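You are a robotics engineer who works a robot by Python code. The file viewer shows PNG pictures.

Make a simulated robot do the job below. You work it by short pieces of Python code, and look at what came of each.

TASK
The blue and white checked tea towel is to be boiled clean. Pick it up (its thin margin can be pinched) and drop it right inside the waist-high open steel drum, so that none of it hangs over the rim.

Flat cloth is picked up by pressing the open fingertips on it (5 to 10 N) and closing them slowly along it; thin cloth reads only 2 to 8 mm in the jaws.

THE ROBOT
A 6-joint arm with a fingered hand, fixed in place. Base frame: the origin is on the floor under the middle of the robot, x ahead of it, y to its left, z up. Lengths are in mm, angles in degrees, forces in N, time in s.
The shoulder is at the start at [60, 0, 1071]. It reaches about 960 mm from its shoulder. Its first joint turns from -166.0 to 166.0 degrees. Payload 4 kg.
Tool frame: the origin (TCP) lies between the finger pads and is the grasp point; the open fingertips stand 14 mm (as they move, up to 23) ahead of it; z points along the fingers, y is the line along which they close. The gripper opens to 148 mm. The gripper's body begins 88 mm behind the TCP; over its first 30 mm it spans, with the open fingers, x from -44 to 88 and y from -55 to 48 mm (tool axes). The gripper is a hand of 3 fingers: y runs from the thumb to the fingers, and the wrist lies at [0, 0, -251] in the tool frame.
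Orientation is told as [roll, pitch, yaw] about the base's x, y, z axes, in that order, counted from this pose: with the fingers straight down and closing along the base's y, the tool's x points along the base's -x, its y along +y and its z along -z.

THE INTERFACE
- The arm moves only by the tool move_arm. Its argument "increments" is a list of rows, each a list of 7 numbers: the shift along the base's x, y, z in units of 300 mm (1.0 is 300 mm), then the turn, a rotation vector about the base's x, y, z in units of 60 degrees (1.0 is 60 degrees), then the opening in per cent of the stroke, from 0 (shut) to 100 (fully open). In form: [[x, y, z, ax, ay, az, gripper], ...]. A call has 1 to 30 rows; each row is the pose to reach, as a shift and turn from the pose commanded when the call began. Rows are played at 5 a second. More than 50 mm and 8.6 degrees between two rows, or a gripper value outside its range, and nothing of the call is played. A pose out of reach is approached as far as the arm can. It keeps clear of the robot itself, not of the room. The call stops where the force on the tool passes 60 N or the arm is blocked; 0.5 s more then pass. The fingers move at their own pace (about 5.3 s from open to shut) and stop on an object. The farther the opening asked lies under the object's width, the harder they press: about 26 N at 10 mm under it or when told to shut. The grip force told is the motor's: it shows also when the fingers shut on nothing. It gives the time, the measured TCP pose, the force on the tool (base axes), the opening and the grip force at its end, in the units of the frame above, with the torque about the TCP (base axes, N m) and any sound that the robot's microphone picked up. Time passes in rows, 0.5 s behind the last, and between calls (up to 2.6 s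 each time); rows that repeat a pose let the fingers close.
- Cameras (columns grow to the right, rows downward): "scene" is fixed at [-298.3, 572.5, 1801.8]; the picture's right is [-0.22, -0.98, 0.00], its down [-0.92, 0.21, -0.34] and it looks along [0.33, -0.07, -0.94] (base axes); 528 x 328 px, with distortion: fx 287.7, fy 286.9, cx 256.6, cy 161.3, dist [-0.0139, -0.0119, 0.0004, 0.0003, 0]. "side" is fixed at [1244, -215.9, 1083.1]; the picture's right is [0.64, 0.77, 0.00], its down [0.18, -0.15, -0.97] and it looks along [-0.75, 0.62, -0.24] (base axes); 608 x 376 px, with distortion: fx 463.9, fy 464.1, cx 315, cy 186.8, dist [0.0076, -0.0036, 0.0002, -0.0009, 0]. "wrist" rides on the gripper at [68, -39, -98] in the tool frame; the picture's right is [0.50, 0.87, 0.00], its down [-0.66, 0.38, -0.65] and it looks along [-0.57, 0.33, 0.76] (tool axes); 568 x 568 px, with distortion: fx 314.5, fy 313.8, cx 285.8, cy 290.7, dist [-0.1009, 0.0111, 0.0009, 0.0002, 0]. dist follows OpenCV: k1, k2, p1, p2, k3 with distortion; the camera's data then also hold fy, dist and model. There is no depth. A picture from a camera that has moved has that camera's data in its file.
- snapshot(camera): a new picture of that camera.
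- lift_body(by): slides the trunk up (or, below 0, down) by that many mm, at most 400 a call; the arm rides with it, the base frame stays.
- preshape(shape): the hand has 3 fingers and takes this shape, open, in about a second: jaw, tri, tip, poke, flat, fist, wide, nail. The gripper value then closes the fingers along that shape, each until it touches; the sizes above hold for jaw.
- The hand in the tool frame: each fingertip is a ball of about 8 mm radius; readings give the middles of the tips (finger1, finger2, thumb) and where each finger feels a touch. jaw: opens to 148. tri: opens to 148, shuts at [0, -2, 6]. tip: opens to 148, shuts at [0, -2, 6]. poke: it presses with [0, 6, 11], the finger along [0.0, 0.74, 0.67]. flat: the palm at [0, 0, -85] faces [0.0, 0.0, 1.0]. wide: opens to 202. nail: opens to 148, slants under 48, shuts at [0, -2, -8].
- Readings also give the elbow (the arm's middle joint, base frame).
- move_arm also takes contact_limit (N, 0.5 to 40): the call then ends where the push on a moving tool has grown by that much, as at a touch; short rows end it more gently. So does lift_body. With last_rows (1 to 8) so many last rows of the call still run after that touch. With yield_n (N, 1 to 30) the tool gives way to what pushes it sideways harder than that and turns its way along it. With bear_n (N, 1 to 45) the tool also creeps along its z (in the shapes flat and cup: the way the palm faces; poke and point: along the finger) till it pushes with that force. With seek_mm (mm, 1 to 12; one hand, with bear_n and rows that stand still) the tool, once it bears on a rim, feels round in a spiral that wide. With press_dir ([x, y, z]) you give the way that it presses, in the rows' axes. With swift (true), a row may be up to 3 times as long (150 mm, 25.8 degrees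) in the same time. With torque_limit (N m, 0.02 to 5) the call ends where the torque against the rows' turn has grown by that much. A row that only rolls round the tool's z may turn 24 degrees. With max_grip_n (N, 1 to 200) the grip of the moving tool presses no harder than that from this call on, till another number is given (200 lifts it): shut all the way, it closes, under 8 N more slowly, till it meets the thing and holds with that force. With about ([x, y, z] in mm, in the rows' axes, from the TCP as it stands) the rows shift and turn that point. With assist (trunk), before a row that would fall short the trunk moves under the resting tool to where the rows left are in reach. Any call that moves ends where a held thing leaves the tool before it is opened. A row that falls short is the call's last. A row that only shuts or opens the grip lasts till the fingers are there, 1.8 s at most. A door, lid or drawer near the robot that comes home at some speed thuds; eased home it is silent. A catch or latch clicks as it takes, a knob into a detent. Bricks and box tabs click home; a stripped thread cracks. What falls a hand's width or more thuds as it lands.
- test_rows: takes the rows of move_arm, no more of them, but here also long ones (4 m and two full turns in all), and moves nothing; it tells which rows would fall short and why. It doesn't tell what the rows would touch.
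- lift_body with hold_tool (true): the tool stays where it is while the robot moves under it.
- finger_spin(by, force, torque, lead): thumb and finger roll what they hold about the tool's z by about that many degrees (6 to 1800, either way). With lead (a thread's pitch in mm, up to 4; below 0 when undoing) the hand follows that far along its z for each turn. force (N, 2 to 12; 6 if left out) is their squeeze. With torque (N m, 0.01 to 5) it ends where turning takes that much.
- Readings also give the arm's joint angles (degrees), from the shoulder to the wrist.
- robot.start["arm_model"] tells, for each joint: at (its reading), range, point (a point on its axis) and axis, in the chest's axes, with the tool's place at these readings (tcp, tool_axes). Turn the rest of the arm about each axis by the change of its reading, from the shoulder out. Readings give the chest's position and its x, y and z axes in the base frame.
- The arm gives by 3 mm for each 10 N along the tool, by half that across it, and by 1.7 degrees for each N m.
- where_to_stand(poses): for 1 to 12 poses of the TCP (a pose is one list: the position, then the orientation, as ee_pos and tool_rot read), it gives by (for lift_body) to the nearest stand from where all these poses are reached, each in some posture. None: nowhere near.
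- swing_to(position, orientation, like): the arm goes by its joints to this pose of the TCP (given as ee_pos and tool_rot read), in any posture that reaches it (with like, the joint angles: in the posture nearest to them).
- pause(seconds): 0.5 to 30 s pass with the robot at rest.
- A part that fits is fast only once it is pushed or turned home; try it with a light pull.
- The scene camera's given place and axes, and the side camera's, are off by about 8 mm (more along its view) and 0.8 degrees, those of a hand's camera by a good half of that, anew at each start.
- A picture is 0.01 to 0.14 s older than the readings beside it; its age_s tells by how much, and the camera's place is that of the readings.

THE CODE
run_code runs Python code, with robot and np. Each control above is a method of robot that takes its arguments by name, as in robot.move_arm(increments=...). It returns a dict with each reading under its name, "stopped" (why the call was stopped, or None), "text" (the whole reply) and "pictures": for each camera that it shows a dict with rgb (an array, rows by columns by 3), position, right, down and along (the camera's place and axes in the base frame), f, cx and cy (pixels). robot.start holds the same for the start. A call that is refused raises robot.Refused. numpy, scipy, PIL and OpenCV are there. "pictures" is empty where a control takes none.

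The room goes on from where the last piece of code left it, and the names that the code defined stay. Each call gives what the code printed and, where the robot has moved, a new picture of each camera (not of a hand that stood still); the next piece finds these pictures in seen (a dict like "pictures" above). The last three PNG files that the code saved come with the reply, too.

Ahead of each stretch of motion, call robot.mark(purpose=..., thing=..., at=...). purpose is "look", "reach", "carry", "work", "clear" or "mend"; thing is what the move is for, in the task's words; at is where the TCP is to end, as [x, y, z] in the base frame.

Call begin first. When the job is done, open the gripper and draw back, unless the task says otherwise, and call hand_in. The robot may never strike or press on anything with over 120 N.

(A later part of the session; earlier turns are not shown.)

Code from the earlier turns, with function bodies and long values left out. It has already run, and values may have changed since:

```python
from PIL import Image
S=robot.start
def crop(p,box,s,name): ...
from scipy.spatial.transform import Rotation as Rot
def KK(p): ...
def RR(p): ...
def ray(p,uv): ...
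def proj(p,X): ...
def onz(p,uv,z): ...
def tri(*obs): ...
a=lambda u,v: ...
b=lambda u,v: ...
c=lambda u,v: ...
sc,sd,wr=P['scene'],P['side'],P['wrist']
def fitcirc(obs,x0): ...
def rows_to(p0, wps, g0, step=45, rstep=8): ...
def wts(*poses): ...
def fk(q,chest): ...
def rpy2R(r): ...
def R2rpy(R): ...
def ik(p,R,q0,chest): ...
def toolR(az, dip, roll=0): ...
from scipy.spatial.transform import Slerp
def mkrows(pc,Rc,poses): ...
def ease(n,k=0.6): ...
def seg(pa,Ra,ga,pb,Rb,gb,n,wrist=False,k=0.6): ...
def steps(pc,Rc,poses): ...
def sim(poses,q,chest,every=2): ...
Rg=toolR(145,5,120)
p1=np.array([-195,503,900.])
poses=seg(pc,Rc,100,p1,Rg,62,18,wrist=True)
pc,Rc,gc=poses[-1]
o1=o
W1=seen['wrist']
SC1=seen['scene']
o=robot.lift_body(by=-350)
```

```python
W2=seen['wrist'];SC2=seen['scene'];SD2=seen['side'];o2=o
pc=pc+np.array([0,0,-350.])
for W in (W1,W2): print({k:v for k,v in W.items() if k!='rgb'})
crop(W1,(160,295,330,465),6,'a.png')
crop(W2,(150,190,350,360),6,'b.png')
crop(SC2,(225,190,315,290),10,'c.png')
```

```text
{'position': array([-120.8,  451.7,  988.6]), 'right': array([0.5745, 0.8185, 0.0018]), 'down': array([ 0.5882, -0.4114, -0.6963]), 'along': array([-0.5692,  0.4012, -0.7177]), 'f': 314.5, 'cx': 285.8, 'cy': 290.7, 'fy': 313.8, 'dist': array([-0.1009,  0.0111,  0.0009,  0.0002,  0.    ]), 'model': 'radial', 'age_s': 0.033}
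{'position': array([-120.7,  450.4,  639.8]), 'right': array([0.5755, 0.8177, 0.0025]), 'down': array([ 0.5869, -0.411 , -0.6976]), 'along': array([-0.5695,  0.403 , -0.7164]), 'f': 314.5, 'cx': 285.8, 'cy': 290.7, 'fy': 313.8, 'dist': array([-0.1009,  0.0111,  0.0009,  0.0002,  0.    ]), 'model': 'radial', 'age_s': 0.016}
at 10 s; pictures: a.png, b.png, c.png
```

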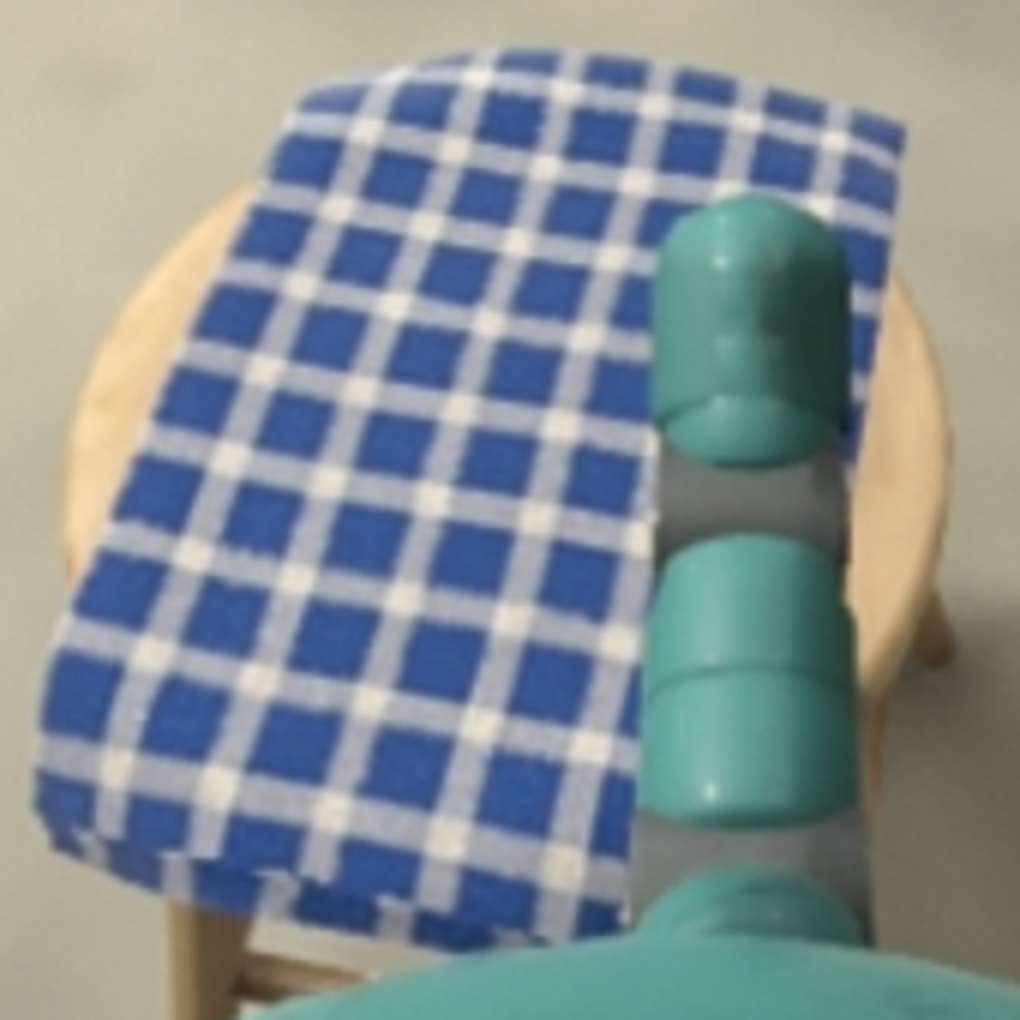

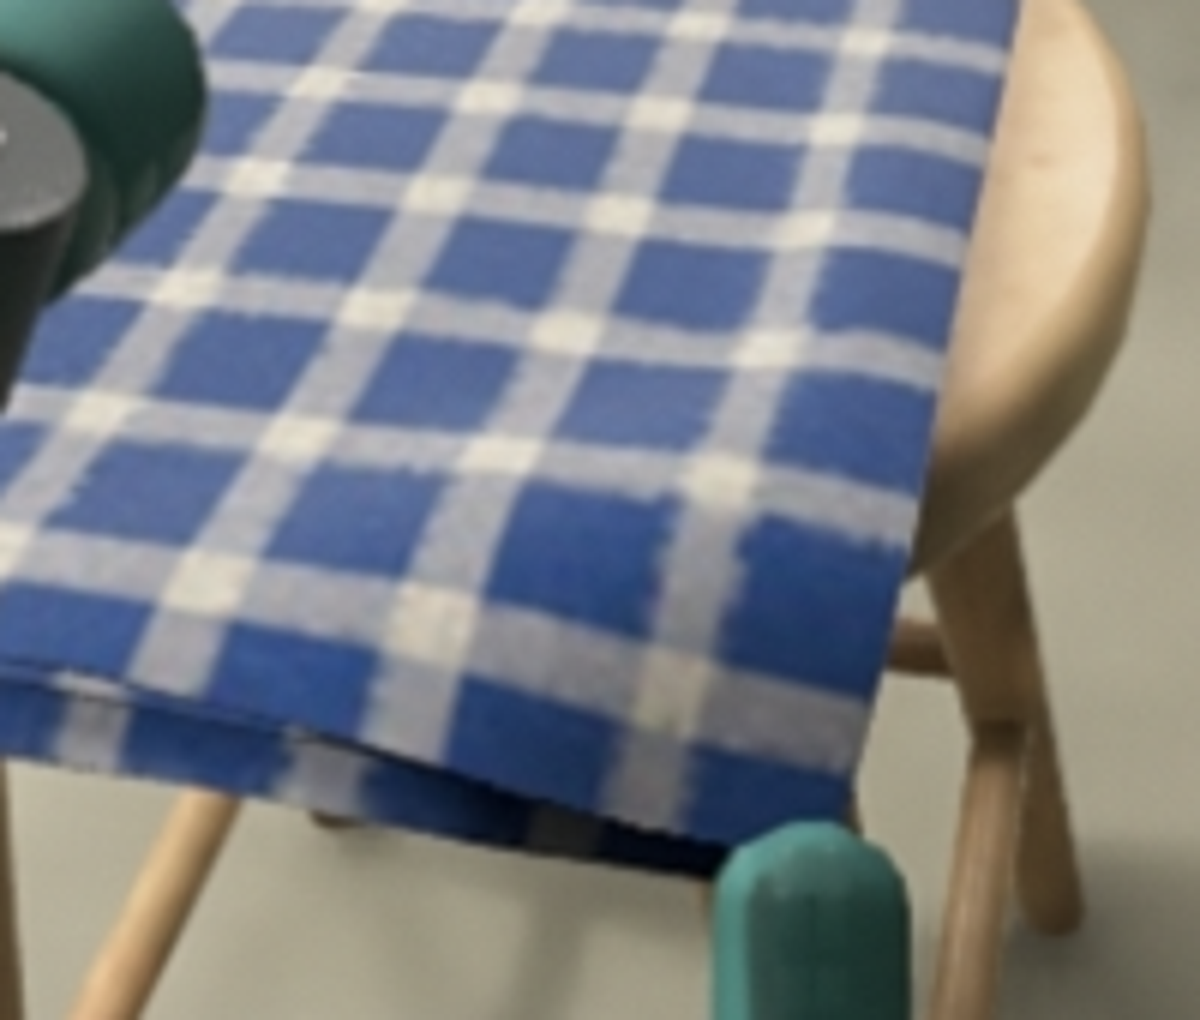

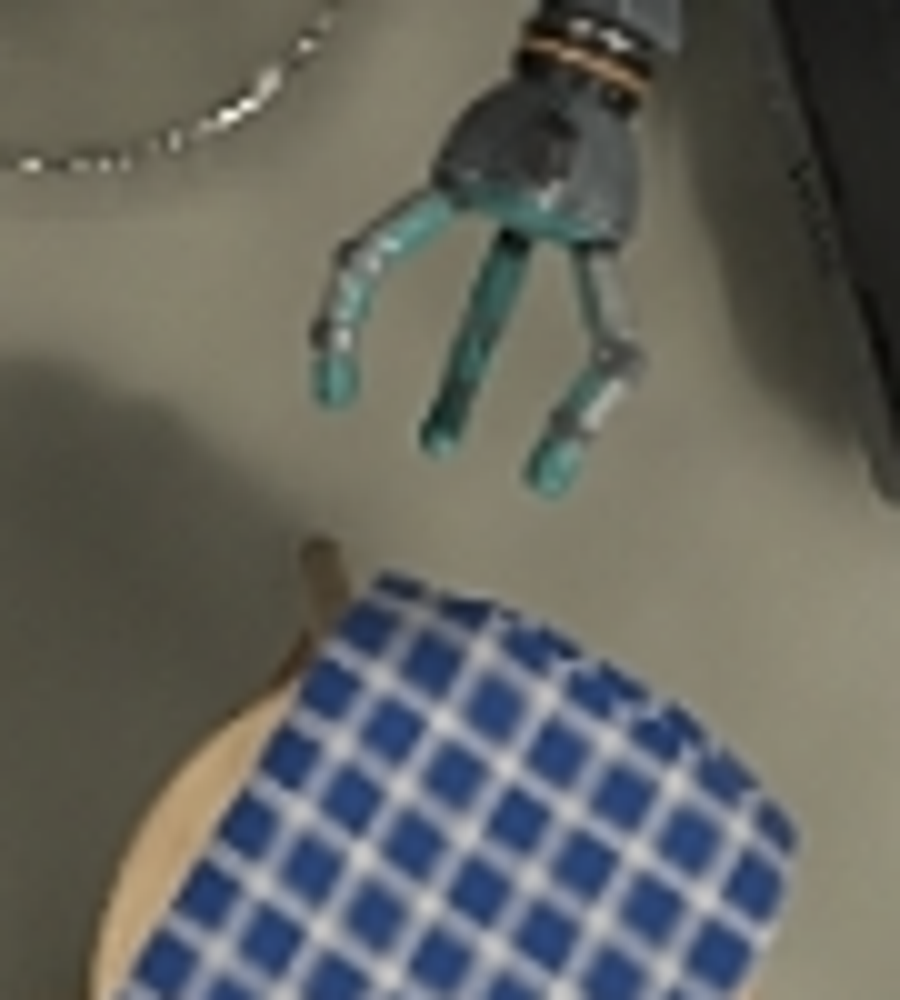

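```python
A1=lambda u,v:(160+u/6-.5,295+v/6-.5)
A2=lambda u,v:(150+u/6-.5,190+v/6-.5)
A3=lambda u,v:(225+u/10-.5,190+v/10-.5)
g1={(5,0):(117,772),(4,0):(218,787),(3,0):(332,811),(2,0):(448,838),(1,0):(565,868),(3,1):(372,701),(2,1):(482,724),(1,1):(595,747),(3,2):(403,599),(2,2):(512,621),(1,2):(620,643),(3,3):(432,500),(2,3):(537,519),(3,4):(459,409),(2,4):(560,426)}
g2={(0,0):(672,695),(1,0):(432,622),(2,0):(208,583),(0,1):(722,483),(1,1):(500,455),(2,1):(297,435),(3,1):(95,412),(0,2):(770,349),(1,2):(567,332),(2,2):(378,308),(3,2):(188,288),(0,3):(805,228),(1,3):(617,215),(2,3):(438,194),(3,3):(258,177),(0,4):(838,129),(1,4):(662,114),(2,4):(490,97),(3,4):(322,82)}
G={}
for k in g1:
    if k in g2:
        X,e=tri((W1,A1(*g1[k])),(W2,A2(*g2[k])));G[k]=X;print(k,X,e,((proj(SC2,X)[0]+.5-[225,190])*10).round())
# check wrist camera against the fingertips
def tips(o):
    R=rpy2R(o['tool_rot']);return np.array(o['ee_pos'])+np.array(o['fingertips'])@R.T
print(tips(o2).round(1),proj(W2,tips(o2)).round(1),((proj(SC2,tips(o2))+.5-[225,190])*10).round())
print(proj(W1,tips(o1)).round(1))
print(fitcirc([(W1,[A1(*q) for q in [(245,188),(150,275),(85,380),(62,490),(75,585),(895,265),(940,370),(952,470)]]),(W2,[A2(*q) for q in [(1085,5),(1130,90),(1148,160)]]+[(135,182),(110,202)])],[-412,560,445,150]))
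for k in [(0,0),(0,1),(0,2)]:
    print(k,[onz(W2,A2(*g2[k]),z).round() for z in (455,445,435)])
```

```text
(2, 0) [-320.6  487.7  454.8] [0.4, 0.4] [520. 760.]
(1, 0) [-295.2  510.1  455.1] [0.5, 0.5] [457. 713.]
(3, 1) [-368.8  488.4  453. ] [0.9, 0.9] [545. 874.]
(2, 1) [-344.6  511.9  453.3] [0.6, 0.6] [479. 829.]
(1, 1) [-319.6  534.5  455.6] [1.0, 1.0] [416. 782.]
(3, 2) [-392.4  512.2  452.3] [0.0, 0.0] [505. 944.]
(2, 2) [-367.2  535.8  453.1] [0.0, 0.0] [438. 896.]
(1, 2) [-343.   558.4  453.2] [0.4, 0.4] [375. 850.]
(3, 3) [-416.8  535.5  452.7] [0.1, 0.1] [ 466. 1016.]
(2, 3) [-392.3  559.5  452.7] [0.0, 0.0] [399. 970.]
(3, 4) [-440.8  558.7  453. ] [0.0, 0.0] [ 427. 1089.]
(2, 4) [-416.7  582.7  452.7] [0.1, 0.1] [ 359. 1043.]
[[-172.7  545.3  577.6]
 [-194.   503.9  497.8]
 [-226.5  469.4  577.2]] [[415.7 219.6]
 [288.  355.2]
 [161.6 219.4]] [[318. 426.]
 [421. 472.]
 [527. 514.]]
[[413.7 213.5]
 [286.1 351.4]
 [158.2 213.4]]
(array([-431.6,  571.1,  445.5,  144.2]), array([ 0.6,  0.2, -0.6, -0.5,  0.3, -0.1, -0. , -0.6, -0.3,  0.7,  0. ,
       -1. ,  0.9]))
(0, 0) [array([-265.,  529.,  455.]), array([-273.,  534.,  445.]), array([-281.,  538.,  435.])]
(0, 1) [array([-296.,  558.,  455.]), array([-306.,  563.,  445.]), array([-315.,  569.,  435.])]
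(0, 2) [array([-319.,  581.,  455.]), array([-329.,  588.,  445.]), array([-340.,  595.,  435.])]
at 10 s; pictures: none, as the robot has not moved
```

```python
crop(SC1,(240,140,320,240),10,'a.png')
crop(sd,(220,0,320,70),10,'b.png')
crop(SD2,(150,190,280,290),8,'c.png')
print(((proj(SC1,tips(o1))+.5-[240,140])*10).round())
print(((proj(sd,tips(S))+.5-[220,0])*10).round())
print(((proj(sc,tips(S))+.5-[140,50])*6).round())
for az in (148,150,152,155):
    Rg=toolR(az,5,120);pg=np.array([-266,538,443.]);pp=pg-62*Rg[:,2]
    poses=seg(pc,Rc,gc,pp,Rg,62,5)+seg(pp,Rg,62,pg,Rg,62,4)+seg(pg,Rg,62,pg+[0,0,150],Rg,62,5)
    print(az,robot.test_rows(increments=mkrows(pc,Rc,poses))['text'])
```

```text
[[165. 806.]
 [305. 878.]
 [455. 928.]]
[[407. 502.]
 [713. 482.]
 [147. 473.]]
[[609. 305.]
 [547.  48.]
 [842. 122.]]
148 every row is in reach
fingertips at the last pose, as now bent (base frame): [[-248.0, 582.0, 621.0], [-267.0, 539.0, 542.0], [-298.0, 503.0, 622.0]]
150 every row is in reach
fingertips at the last pose, as now bent (base frame): [[-250.0, 582.0, 621.0], [-267.0, 539.0, 542.0], [-297.0, 502.0, 622.0]]
152 every row is in reach
fingertips at the last pose, as now bent (base frame): [[-251.0, 583.0, 621.0], [-267.0, 539.0, 542.0], [-295.0, 501.0, 622.0]]
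155 every row is in reach
fingertips at the last pose, as now bent (base frame): [[-254.0, 584.0, 621.0], [-267.0, 539.0, 542.0], [-293.0, 499.0, 622.0]]
at 10 s; pictures: scene, wrist, side, a.png, b.png, c.png
```

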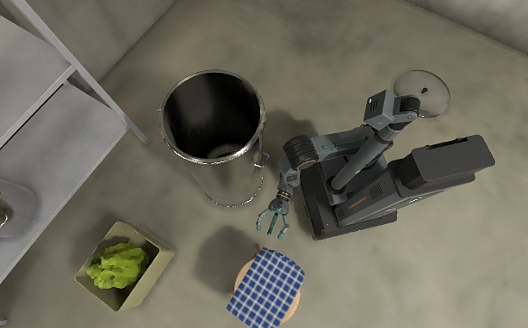

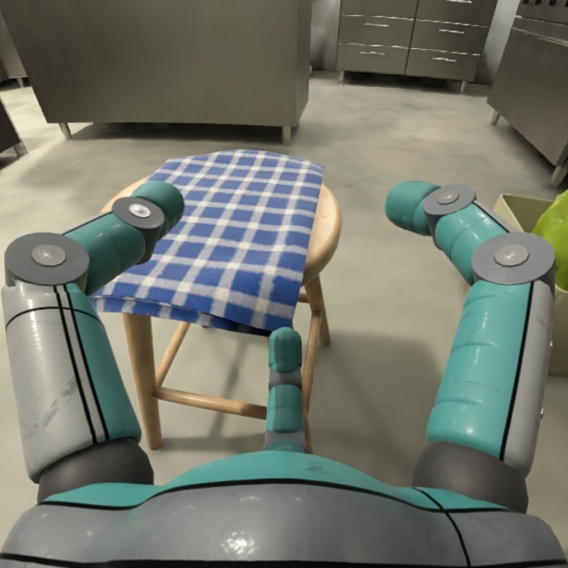

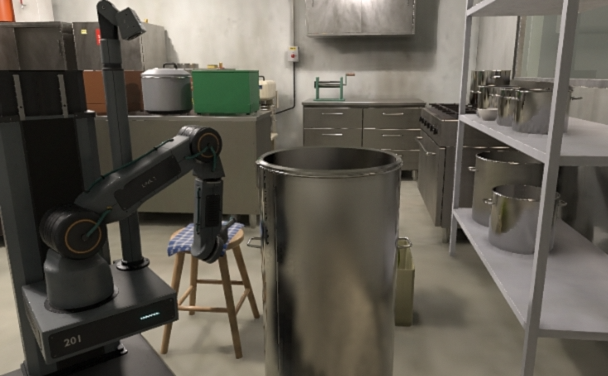

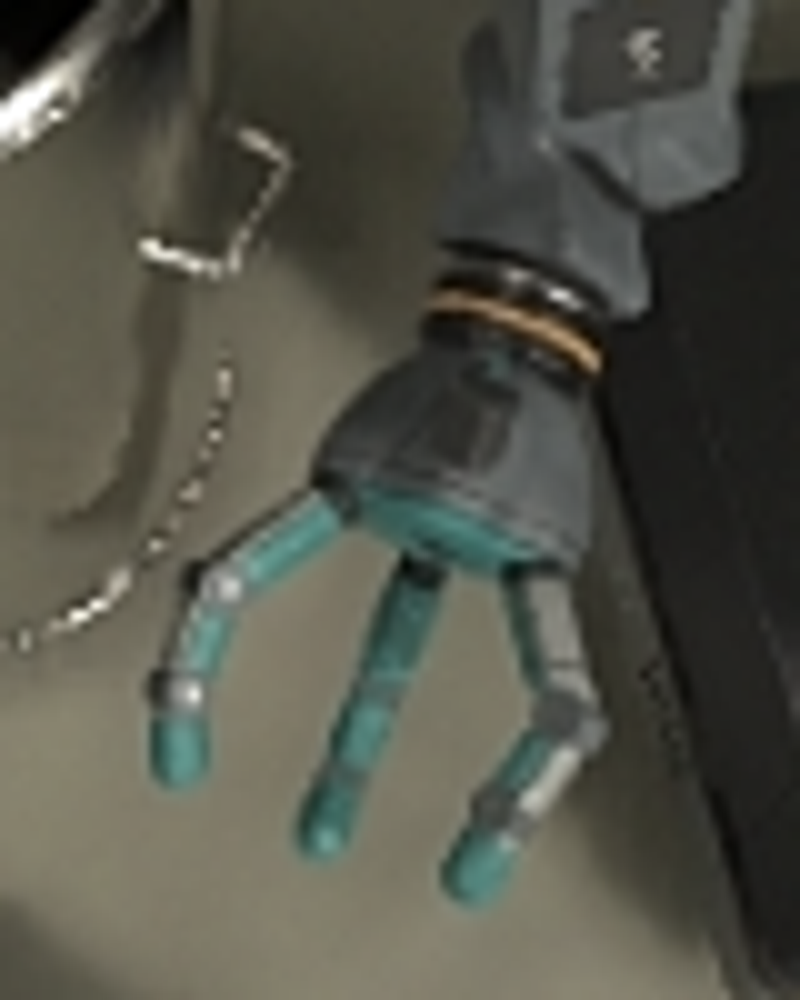

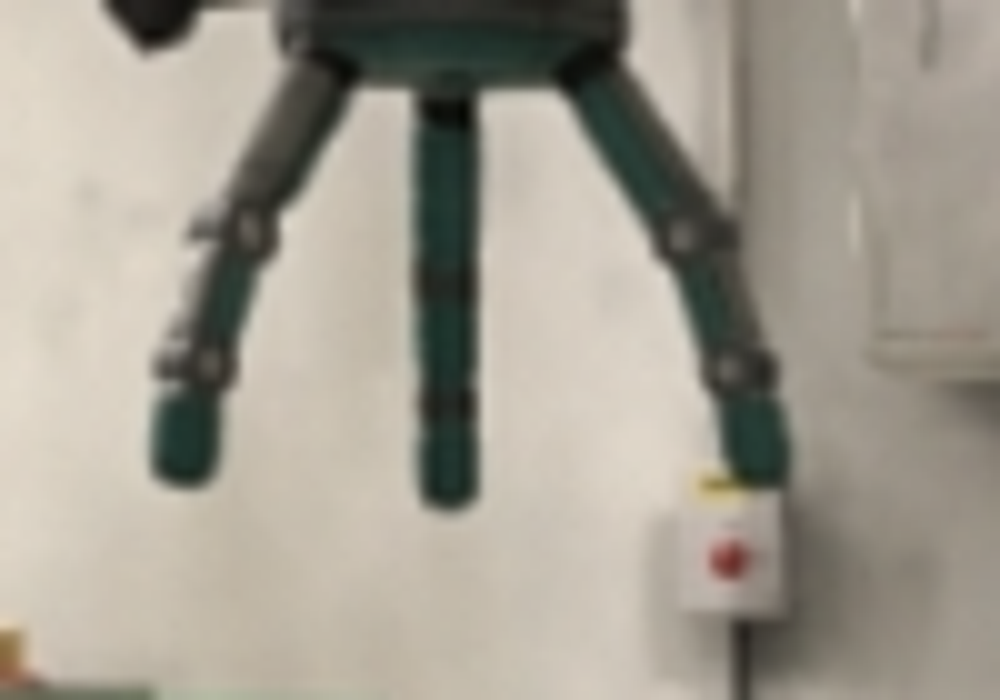

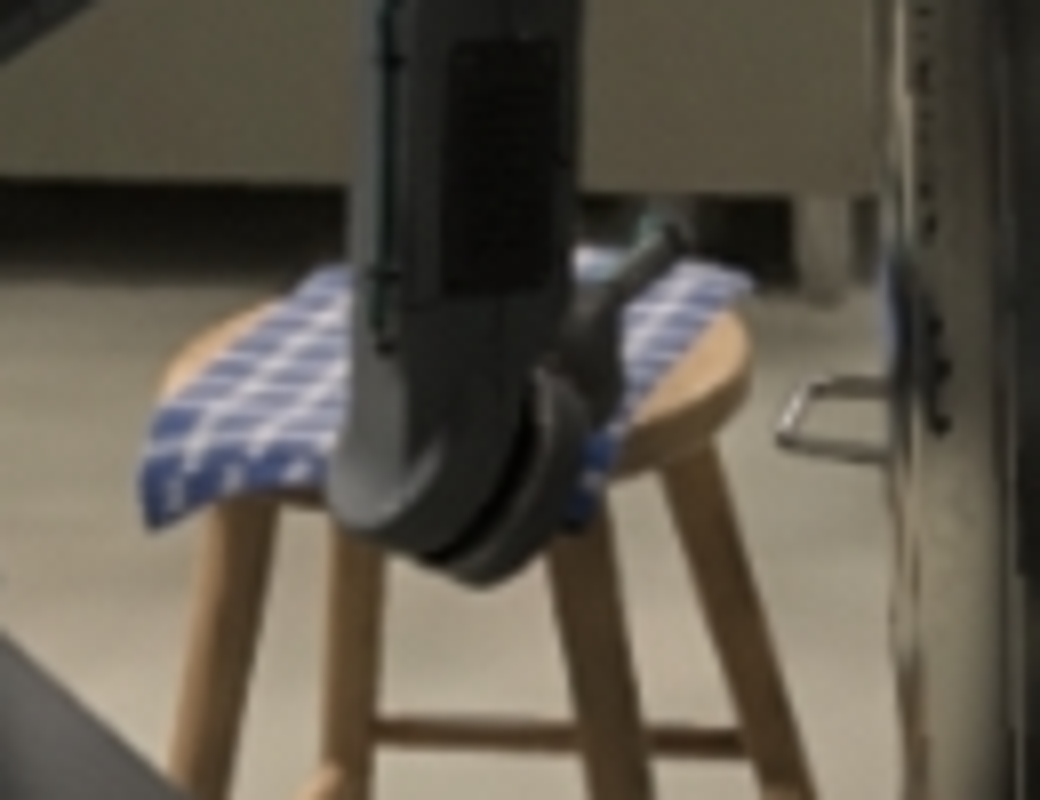

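```python
Rg=toolR(152,5,120);pg=np.array([-266,538,441.]);pp=pg-60*Rg[:,2];pp[2]=440
poses=seg(pc,Rc,gc,pp,Rg,62,7)
robot.mark(purpose='reach',thing='blue and white checked tea towel',at=pp.tolist())
o=robot.move_arm(increments=mkrows(pc,Rc,poses));print(o['text'])
pc,Rc,gc=poses[-1];o3=o;print(pc,R2rpy(Rc))
```

```text
time_s: 11.4
ee_pos: [-211.6, 509.4, 442.7]
tool_rot: [-80.4, 59.7, -109.8]
contact_force: [-0.8, -0.2, 0.2]
wrist_torque: [0.03, 0.01, -0.02]
finger_gap: 91.6
gripper_force: 0.1
shape: jaw
fingertips: [[46.1, 27.0, 6.0], [-46.3, 26.9, 6.6], [-0.6, -53.5, 6.3]]
joint angles: [-97.4, 76.0, 0.0, 109.8, 91.4, 107.6, -99.2]
elbow: [11.4, 388.6, 780.5]
joints allow a turn about the tool's z of: [270.0, -70.0]
trunk travel left (down, up): [-152.0, 438.0]
chest position: [-0.6, 0.3, 720.5]
chest axes: [[1.0, 0.0, 0.0008], [0.0, 1.0, -0.0016], [-0.0008, 0.0016, 1.0]]
[-213.22473736  509.93889509  440.        ] [ -80.07501496   59.62449347 -109.41555064]
at 11 s; pictures: scene, wrist, side
```

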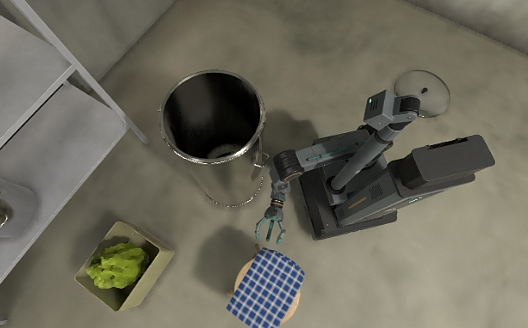

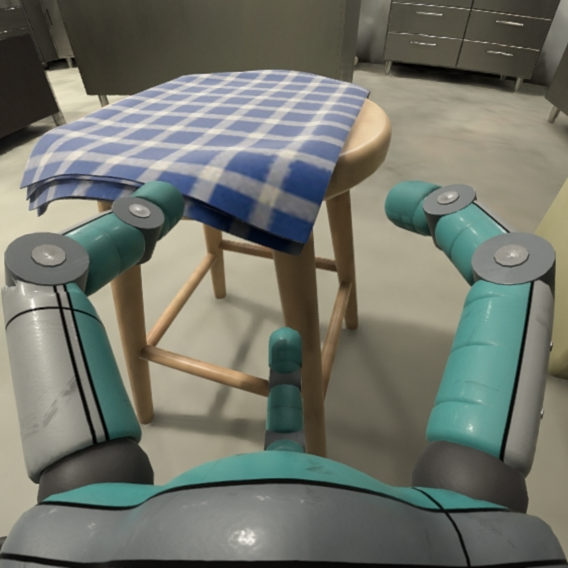

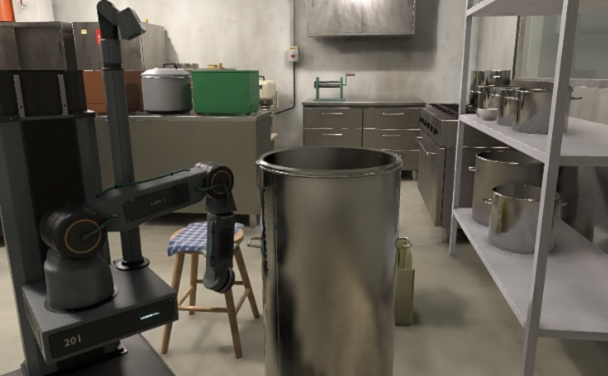

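```python
W3=seen['wrist']
print({k:v for k,v in W3.items() if k!='rgb'})
crop(W3,(170,90,400,280),5,'a.png')
crop(W3,(10,130,160,230),7,'b.png')
for k in G: print(k,((proj(W3,G[k])[0]+.5-[170,90])*5).round())
```

```text
{'position': array([-131.6,  468.1,  529. ]), 'right': array([4.701e-01, 8.826e-01, 1.000e-04]), 'down': array([ 0.631 , -0.3359, -0.6993]), 'along': array([-0.6171,  0.3287, -0.7149]), 'f': 314.5, 'cx': 285.8, 'cy': 290.7, 'fy': 313.8, 'dist': array([-0.1009,  0.0111,  0.0009,  0.0002,  0.    ]), 'model': 'radial', 'age_s': 0.023}
(2, 0) [-36. 370.]
(1, 0) [216. 405.]
(3, 1) [-97. 259.]
(2, 1) [114. 276.]
(1, 1) [342. 286.]
(3, 2) [ 34. 186.]
(2, 2) [232. 198.]
(1, 2) [441. 218.]
(3, 3) [137. 120.]
(2, 3) [323. 133.]
(3, 4) [224.  66.]
(2, 4) [396.  79.]
at 11 s; pictures: a.png, b.png
```

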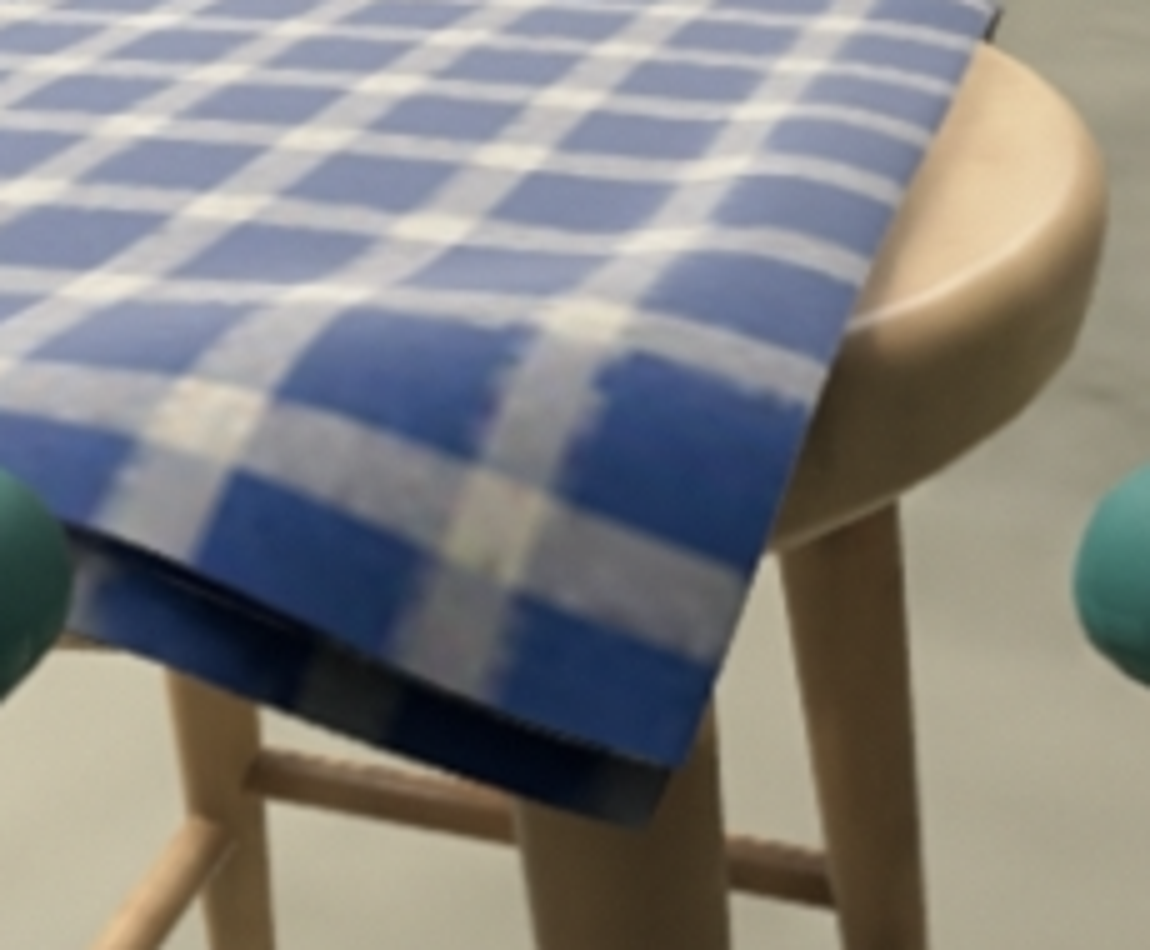

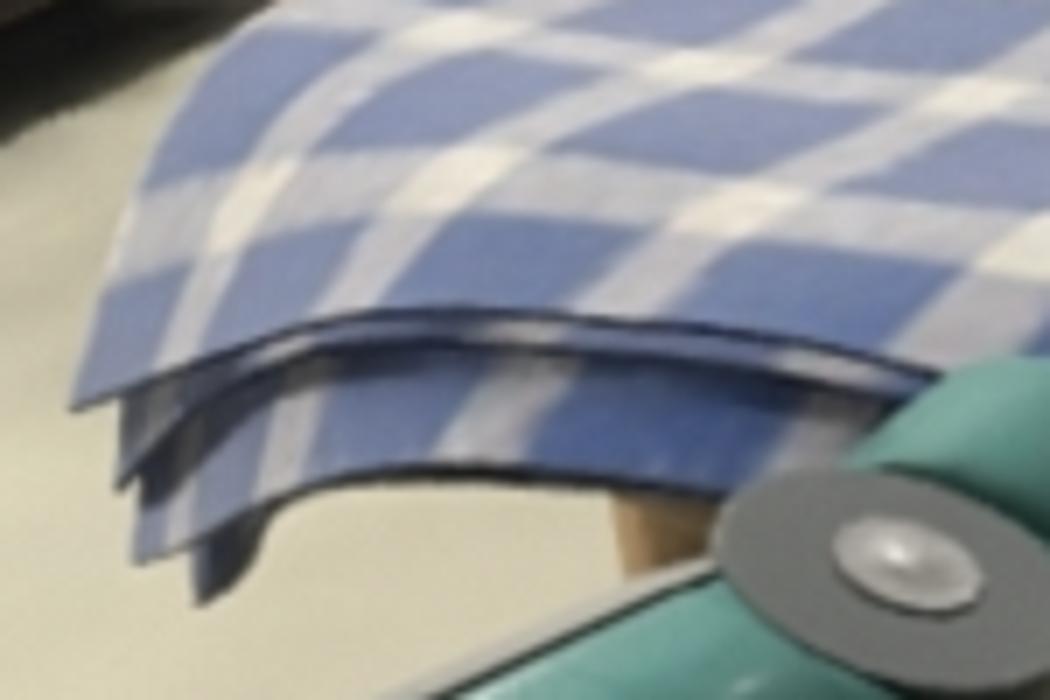

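```python
B=lambda u,v:(170+u/5-.5,90+v/5-.5)
g3={(0,0):(495,527),(1,0):(207,418),(0,1):(587,323),(1,1):(330,295),(2,1):(105,287),(0,2):(662,240),(1,2):(437,228),(2,2):(228,207),(0,3):(715,168),(1,3):(512,156),(2,3):(320,140)}
for k in g3:
    obs=[(W3,B(*g3[k])),(W2,A2(*g2[k]))]
    if k in g1: obs.append((W1,A1(*g1[k])))
    print(k,tri(*obs))
print('top edge stripe0',tri((W3,B(440,678)),(W2,A2(642,820))))
print('top edge stripe1',tri((W3,B(143,547)),(W2,A2(402,752))))
print('low edge stripe',tri((W3,B(342,728)),(W2,A2(560,852))))
for z in (435,430,425,420,415,410): print(z,'top corner',onz(W3,B(682,770),z).round(),'low corner',onz(W3,B(645,830),z).round())
# seat: lower rim edge and upper rim edge
print('lower rim',fitcirc([(W3,[B(*q) for q in [(780,551),(850,521),(900,495),(970,453),(1030,403),(1070,355),(70,647),(110,651)]]),(W2,[A2(*q) for q in [(912,580),(960,543),(1015,500),(1070,435),(1110,360)]])],[-430,570,415,148]))
print('upper rim',fitcirc([(W3,[B(*q) for q in [(850,330),(900,313),(960,283),(1020,240),(1065,195)]]),(W2,[A2(*q) for q in [(940,455),(1000,395),(1060,320),(1105,240)]]),(W1,[A1(*q) for q in [(150,280),(90,380),(68,490),(935,370)]])],[-430,570,445,148]))
# leg edges at the picture
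for uv in [(274,253),(283,320),(314,253),(321,340)]:
    oo,d=ray(W3,uv);print(uv,[(oo+d*t).round() for t in (200,230)])
```

```text
(0, 0) (array([-274. ,  533.7,  444.1]), [0.4, 0.4])
(1, 0) (array([-295.9,  509.9,  453.8]), [0.9, 0.5, 0.9])
(0, 1) (array([-297.3,  557.5,  454.3]), [0.4, 0.4])
(1, 1) (array([-320.3,  534.2,  454.7]), [1.1, 0.6, 1.5])
(2, 1) (array([-345.3,  511.6,  452.2]), [1.0, 0.5, 1.1])
(0, 2) (array([-320.9,  581.9,  453.1]), [0.5, 0.5])
(1, 2) (array([-343.8,  558.5,  452. ]), [0.6, 0.5, 0.7])
(2, 2) (array([-368. ,  535.8,  452. ]), [0.7, 0.5, 0.3])
(0, 3) (array([-346.4,  606.3,  452.4]), [0.6, 0.6])
(1, 3) (array([-370. ,  582.9,  451.2]), [0.2, 0.2])
(2, 3) (array([-393.1,  559.6,  451.7]), [0.5, 0.5, 0.3])
top edge stripe0 (array([-265.5,  522.7,  433. ]), [0.5, 0.5])
top edge stripe1 (array([-283.7,  497.5,  446.9]), [0.5, 0.5])
low edge stripe (array([-272.8,  513.1,  425.1]), [0.4, 0.4])
435 top corner [-237.  535.  435.] low corner [-230.  528.  435.]
430 top corner [-242.  539.  430.] low corner [-236.  531.  430.]
425 top corner [-248.  543.  425.] low corner [-241.  534.  425.]
420 top corner [-254.  546.  420.] low corner [-246.  537.  420.]
415 top corner [-259.  550.  415.] low corner [-251.  540.  415.]
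410 top corner [-265.  553.  410.] low corner [-257.  543.  410.]
lower rim (array([-439.4,  568.3,  421.4,  150.6]), array([-0.9, -0.3,  0.3,  0.6,  0.7, -0.3,  0.4, -0.3,  0.3,  0.4, -0.4,
       -0.4, -0.3]))
upper rim (array([-425.9,  564.3,  450.8,  139.6]), array([-0.4, -0.6,  0.1,  1.4,  1.3, -1.8, -0.3,  0.6,  0.2, -0.4, -0.2,
        0.9, -2.7]))
(274, 253) [array([-273.,  535.,  404.]), array([-294.,  545.,  385.])]
(283, 320) [array([-244.,  526.,  374.]), array([-260.,  534.,  350.])]
(314, 253) [array([-260.,  557.,  404.]), array([-280.,  570.,  386.])]
(321, 340) [array([-223.,  542.,  367.]), array([-237.,  553.,  343.])]
at 11 s; pictures: none, as the robot has not moved
```

```python
pg=np.array([-270,535,441.5])
poses=seg(pc,Rc,gc,pg,Rg,62,6,k=0.3)
robot.mark(purpose='reach',thing='blue and white checked tea towel',at=pg.tolist())
o=robot.move_arm(increments=mkrows(pc,Rc,poses),contact_limit=6);print(o['text'])
Image.fromarray(np.asarray(o['pictures']['wrist']['rgb']).astype(np.uint8)).save('a.png') if o['pictures'].get('wrist') else None
if o['stopped'] is None:
    pc,Rc,gc=poses[-1]
o4=o
```

```text
time_s: 14.3
ee_pos: [-267.3, 532.6, 443.8]
tool_rot: [-80.2, 59.6, -109.5]
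contact_force: [0.5, -0.8, -0.5]
wrist_torque: [0.01, -0.01, 0.02]
finger_gap: 91.6
gripper_force: 0.1
shape: jaw
fingertips: [[46.1, 27.0, 6.0], [-46.3, 26.9, 6.6], [-0.6, -53.5, 6.3]]
joint angles: [-104.5, 76.1, 0.0, 103.7, 100.6, 102.6, -91.9]
elbow: [-35.6, 378.9, 778.9]
joints allow a turn about the tool's z of: [260.0, -80.0]
trunk travel left (down, up): [-152.0, 438.0]
chest position: [-0.8, 0.3, 720.5]
chest axes: [[1.0, 0.0, 0.0009], [0.0, 1.0, -0.0016], [-0.0009, 0.0016, 1.0]]
at 14 s; pictures: scene, wrist, side
```

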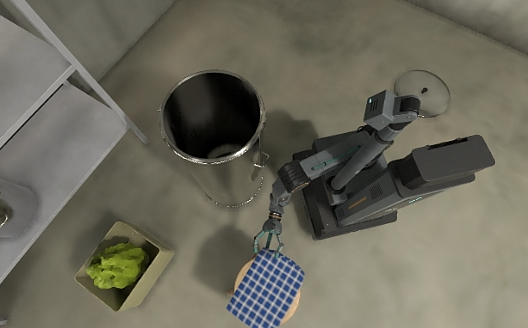

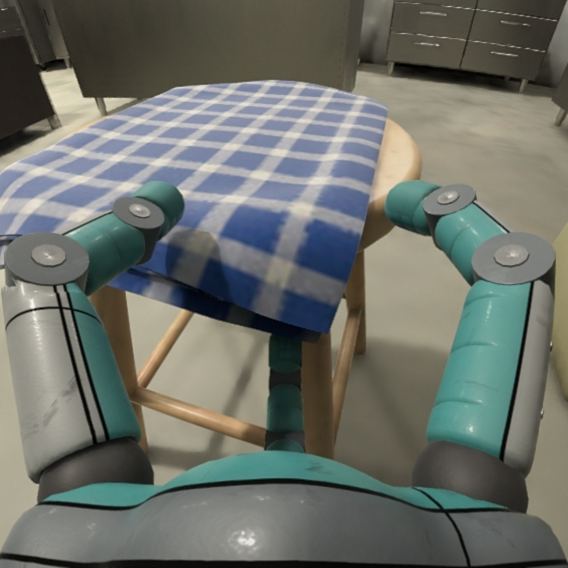

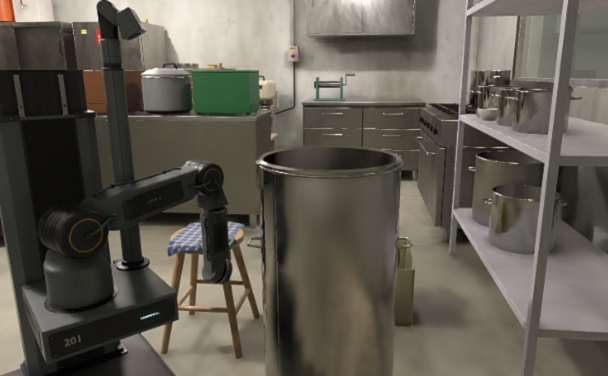

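```python
W4=seen['wrist']
print(W4['position'])
im=np.asarray(W4['rgb']).astype(float)/255
Image.fromarray((im**0.6*255).astype(np.uint8)).crop((180,200,420,380)).resize((1200,900),Image.BICUBIC).save('a.png')
print('top corner',tri((W4,(328,332)),(W3,B(682,770))))
print('low corner',tri((W4,(314,341)),(W3,B(645,830))))
print('00',tri((W4,(281,266)),(W3,B(*g3[(0,0)])),(W2,A2(*g2[(0,0)]))))
print('lower rim',fitcirc([(W3,[B(*q) for q in [(780,551),(850,521),(900,495),(970,453),(1030,403),(1070,355),(70,647),(110,651)]]),(W2,[A2(*q) for q in [(912,580),(960,543),(1015,500),(1070,435),(1110,360)]]),(W4,[(360,251),(380,239),(394,228)])],[-430,570,415,148]))
print(tips(o4).round(1),tips(o4).mean(0))
```

```text
[-189.   491.9  530.4]
top corner (array([-252.4,  545.8,  421. ]), [0.5, 0.5])
low corner (array([-258.1,  544. ,  408.7]), [0.2, 0.2])
00 (array([-275.1,  534.7,  444. ]), [1.7, 1.1, 0.9])
lower rim (array([-436.9,  567.6,  422.3,  149.5]), array([-0.9, -0.3,  0.3,  0.7,  0.8, -0.2,  0.4, -0.4,  0.8,  0.9,  0.1,
       -0.1, -0. ,  0.2, -0.4, -1.1]))
[[-252.8  577.5  469.6]
 [-269.   533.6  389.9]
 [-296.7  495.4  469.4]] [-272.82907291  535.51618222  442.96087969]
at 14 s; pictures: a.png
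```

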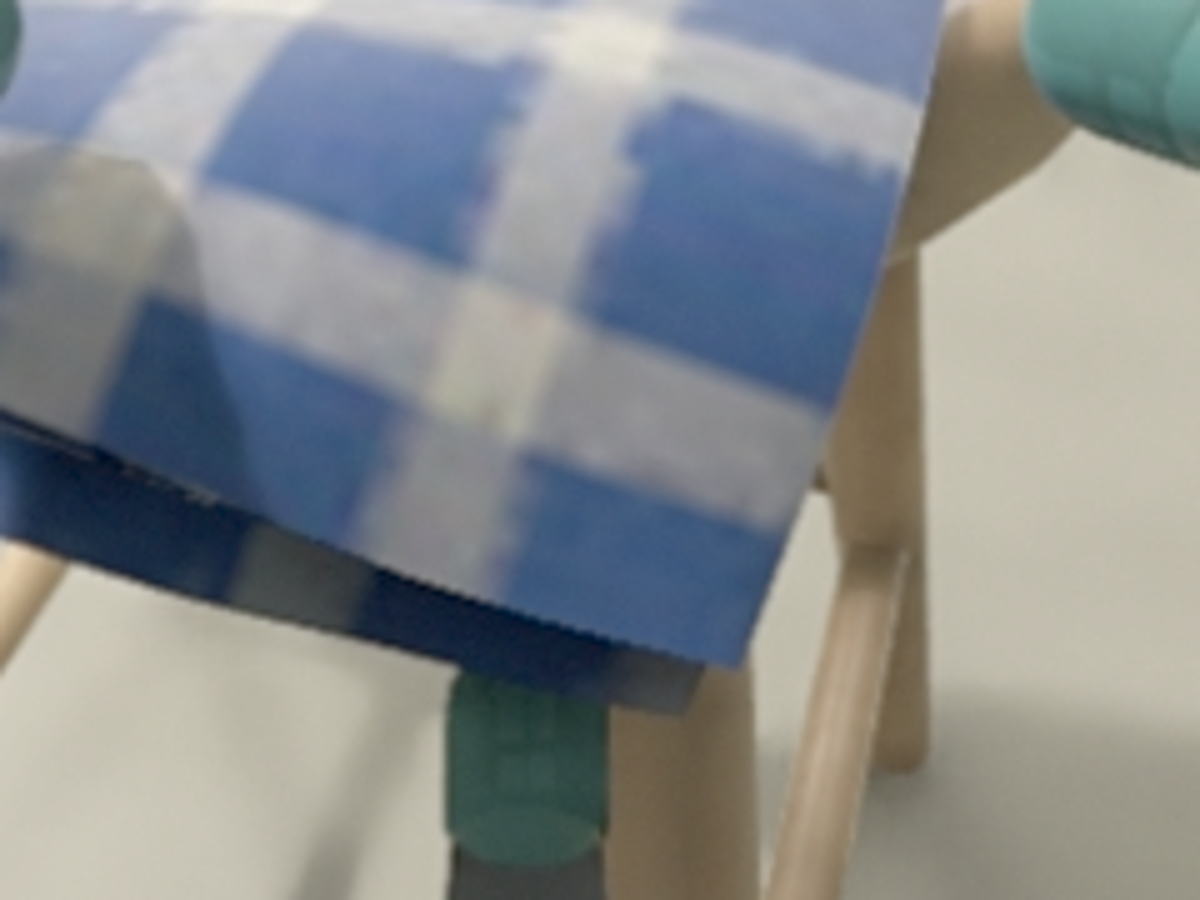

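```python
pg2=pc+np.array([-3.5,4.5,0])
poses=[(pc+(pg2-pc)*min(1,(i+1)/2),Rc,max(0,62-4*(i+1))) for i in range(18)]
robot.mark(purpose='reach',thing='blue and white checked tea towel',at=pg2.tolist())
o=robot.move_arm(increments=mkrows(pc,Rc,poses));print(o['text'])
pc,Rc,gc=poses[-1];o5=o
```

```text
time_s: 19.7
ee_pos: [-271.6, 536.5, 445.3]
tool_rot: [-79.5, 58.5, -108.9]
contact_force: [1.3, -7.6, 9.1]
mean force: [-0.54, -3.24, 4.22]
wrist_torque: [-0.68, 0.09, 0.01]
finger_gap: 29.3
gripper_force: 25.8
shape: jaw
fingertips: [[-7.2, -3.4, -7.9], [-21.7, 14.4, 7.0], [-0.3, -24.7, 5.1]]
touch: [-, [-23.4, 12.1, 16.6], -]
joint angles: [-104.9, 75.8, 0.0, 103.1, 101.6, 100.9, -89.2]
elbow: [-39.3, 375.5, 781.0]
joints allow a turn about the tool's z of: [260.0, -80.0]
trunk travel left (down, up): [-152.0, 438.0]
chest position: [-0.6, -0.2, 720.5]
chest axes: [[1.0, 0.0, 0.0007], [0.0, 1.0, -0.0009], [-0.0007, 0.0009, 1.0]]
at 20 s; pictures: scene, wrist, side
```

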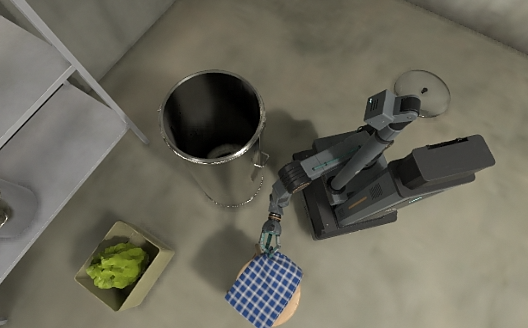

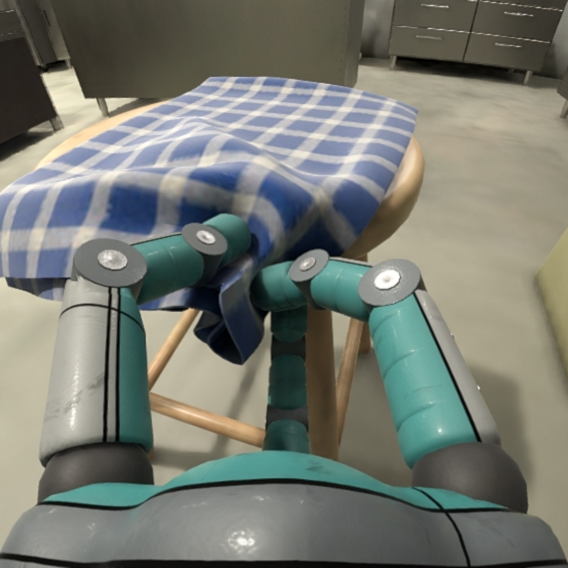

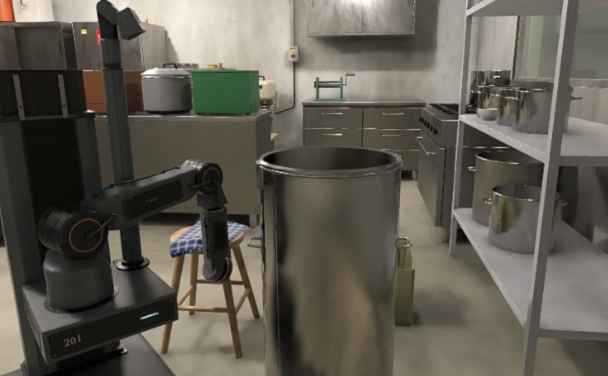

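```python
W5=seen['wrist']
o=robot.snapshot(camera='wrist');print(o['text'])
W5b=o['pictures']['wrist']
im=np.asarray(W5b['rgb']).astype(float)/255
Image.fromarray((im**0.6*255).astype(np.uint8)).crop((150,170,390,390)).resize((1200,1100),Image.BICUBIC).save('a.png')
crop(seen['scene'],(200,228,330,328),8,'b.png')
crop(seen['side'],(150,200,280,370),6,'c.png')
print(tips(o5).round(1))
R=rpy2R(o5['tool_rot']);t=np.array(o5['ee_pos'])+R@np.array([-23.4,12.1,16.6]);print(t,np.hypot(t[0]+436.9,t[1]-567.6))
```

```text
taken
[[-267.4  526.8  441.7]
 [-275.   539.6  418.7]
 [-287.1  520.6  457.2]]
[-284.794866   541.5429893  417.5512384] 154.3208981184224
at 20 s; pictures: a.png, b.png, c.png
```

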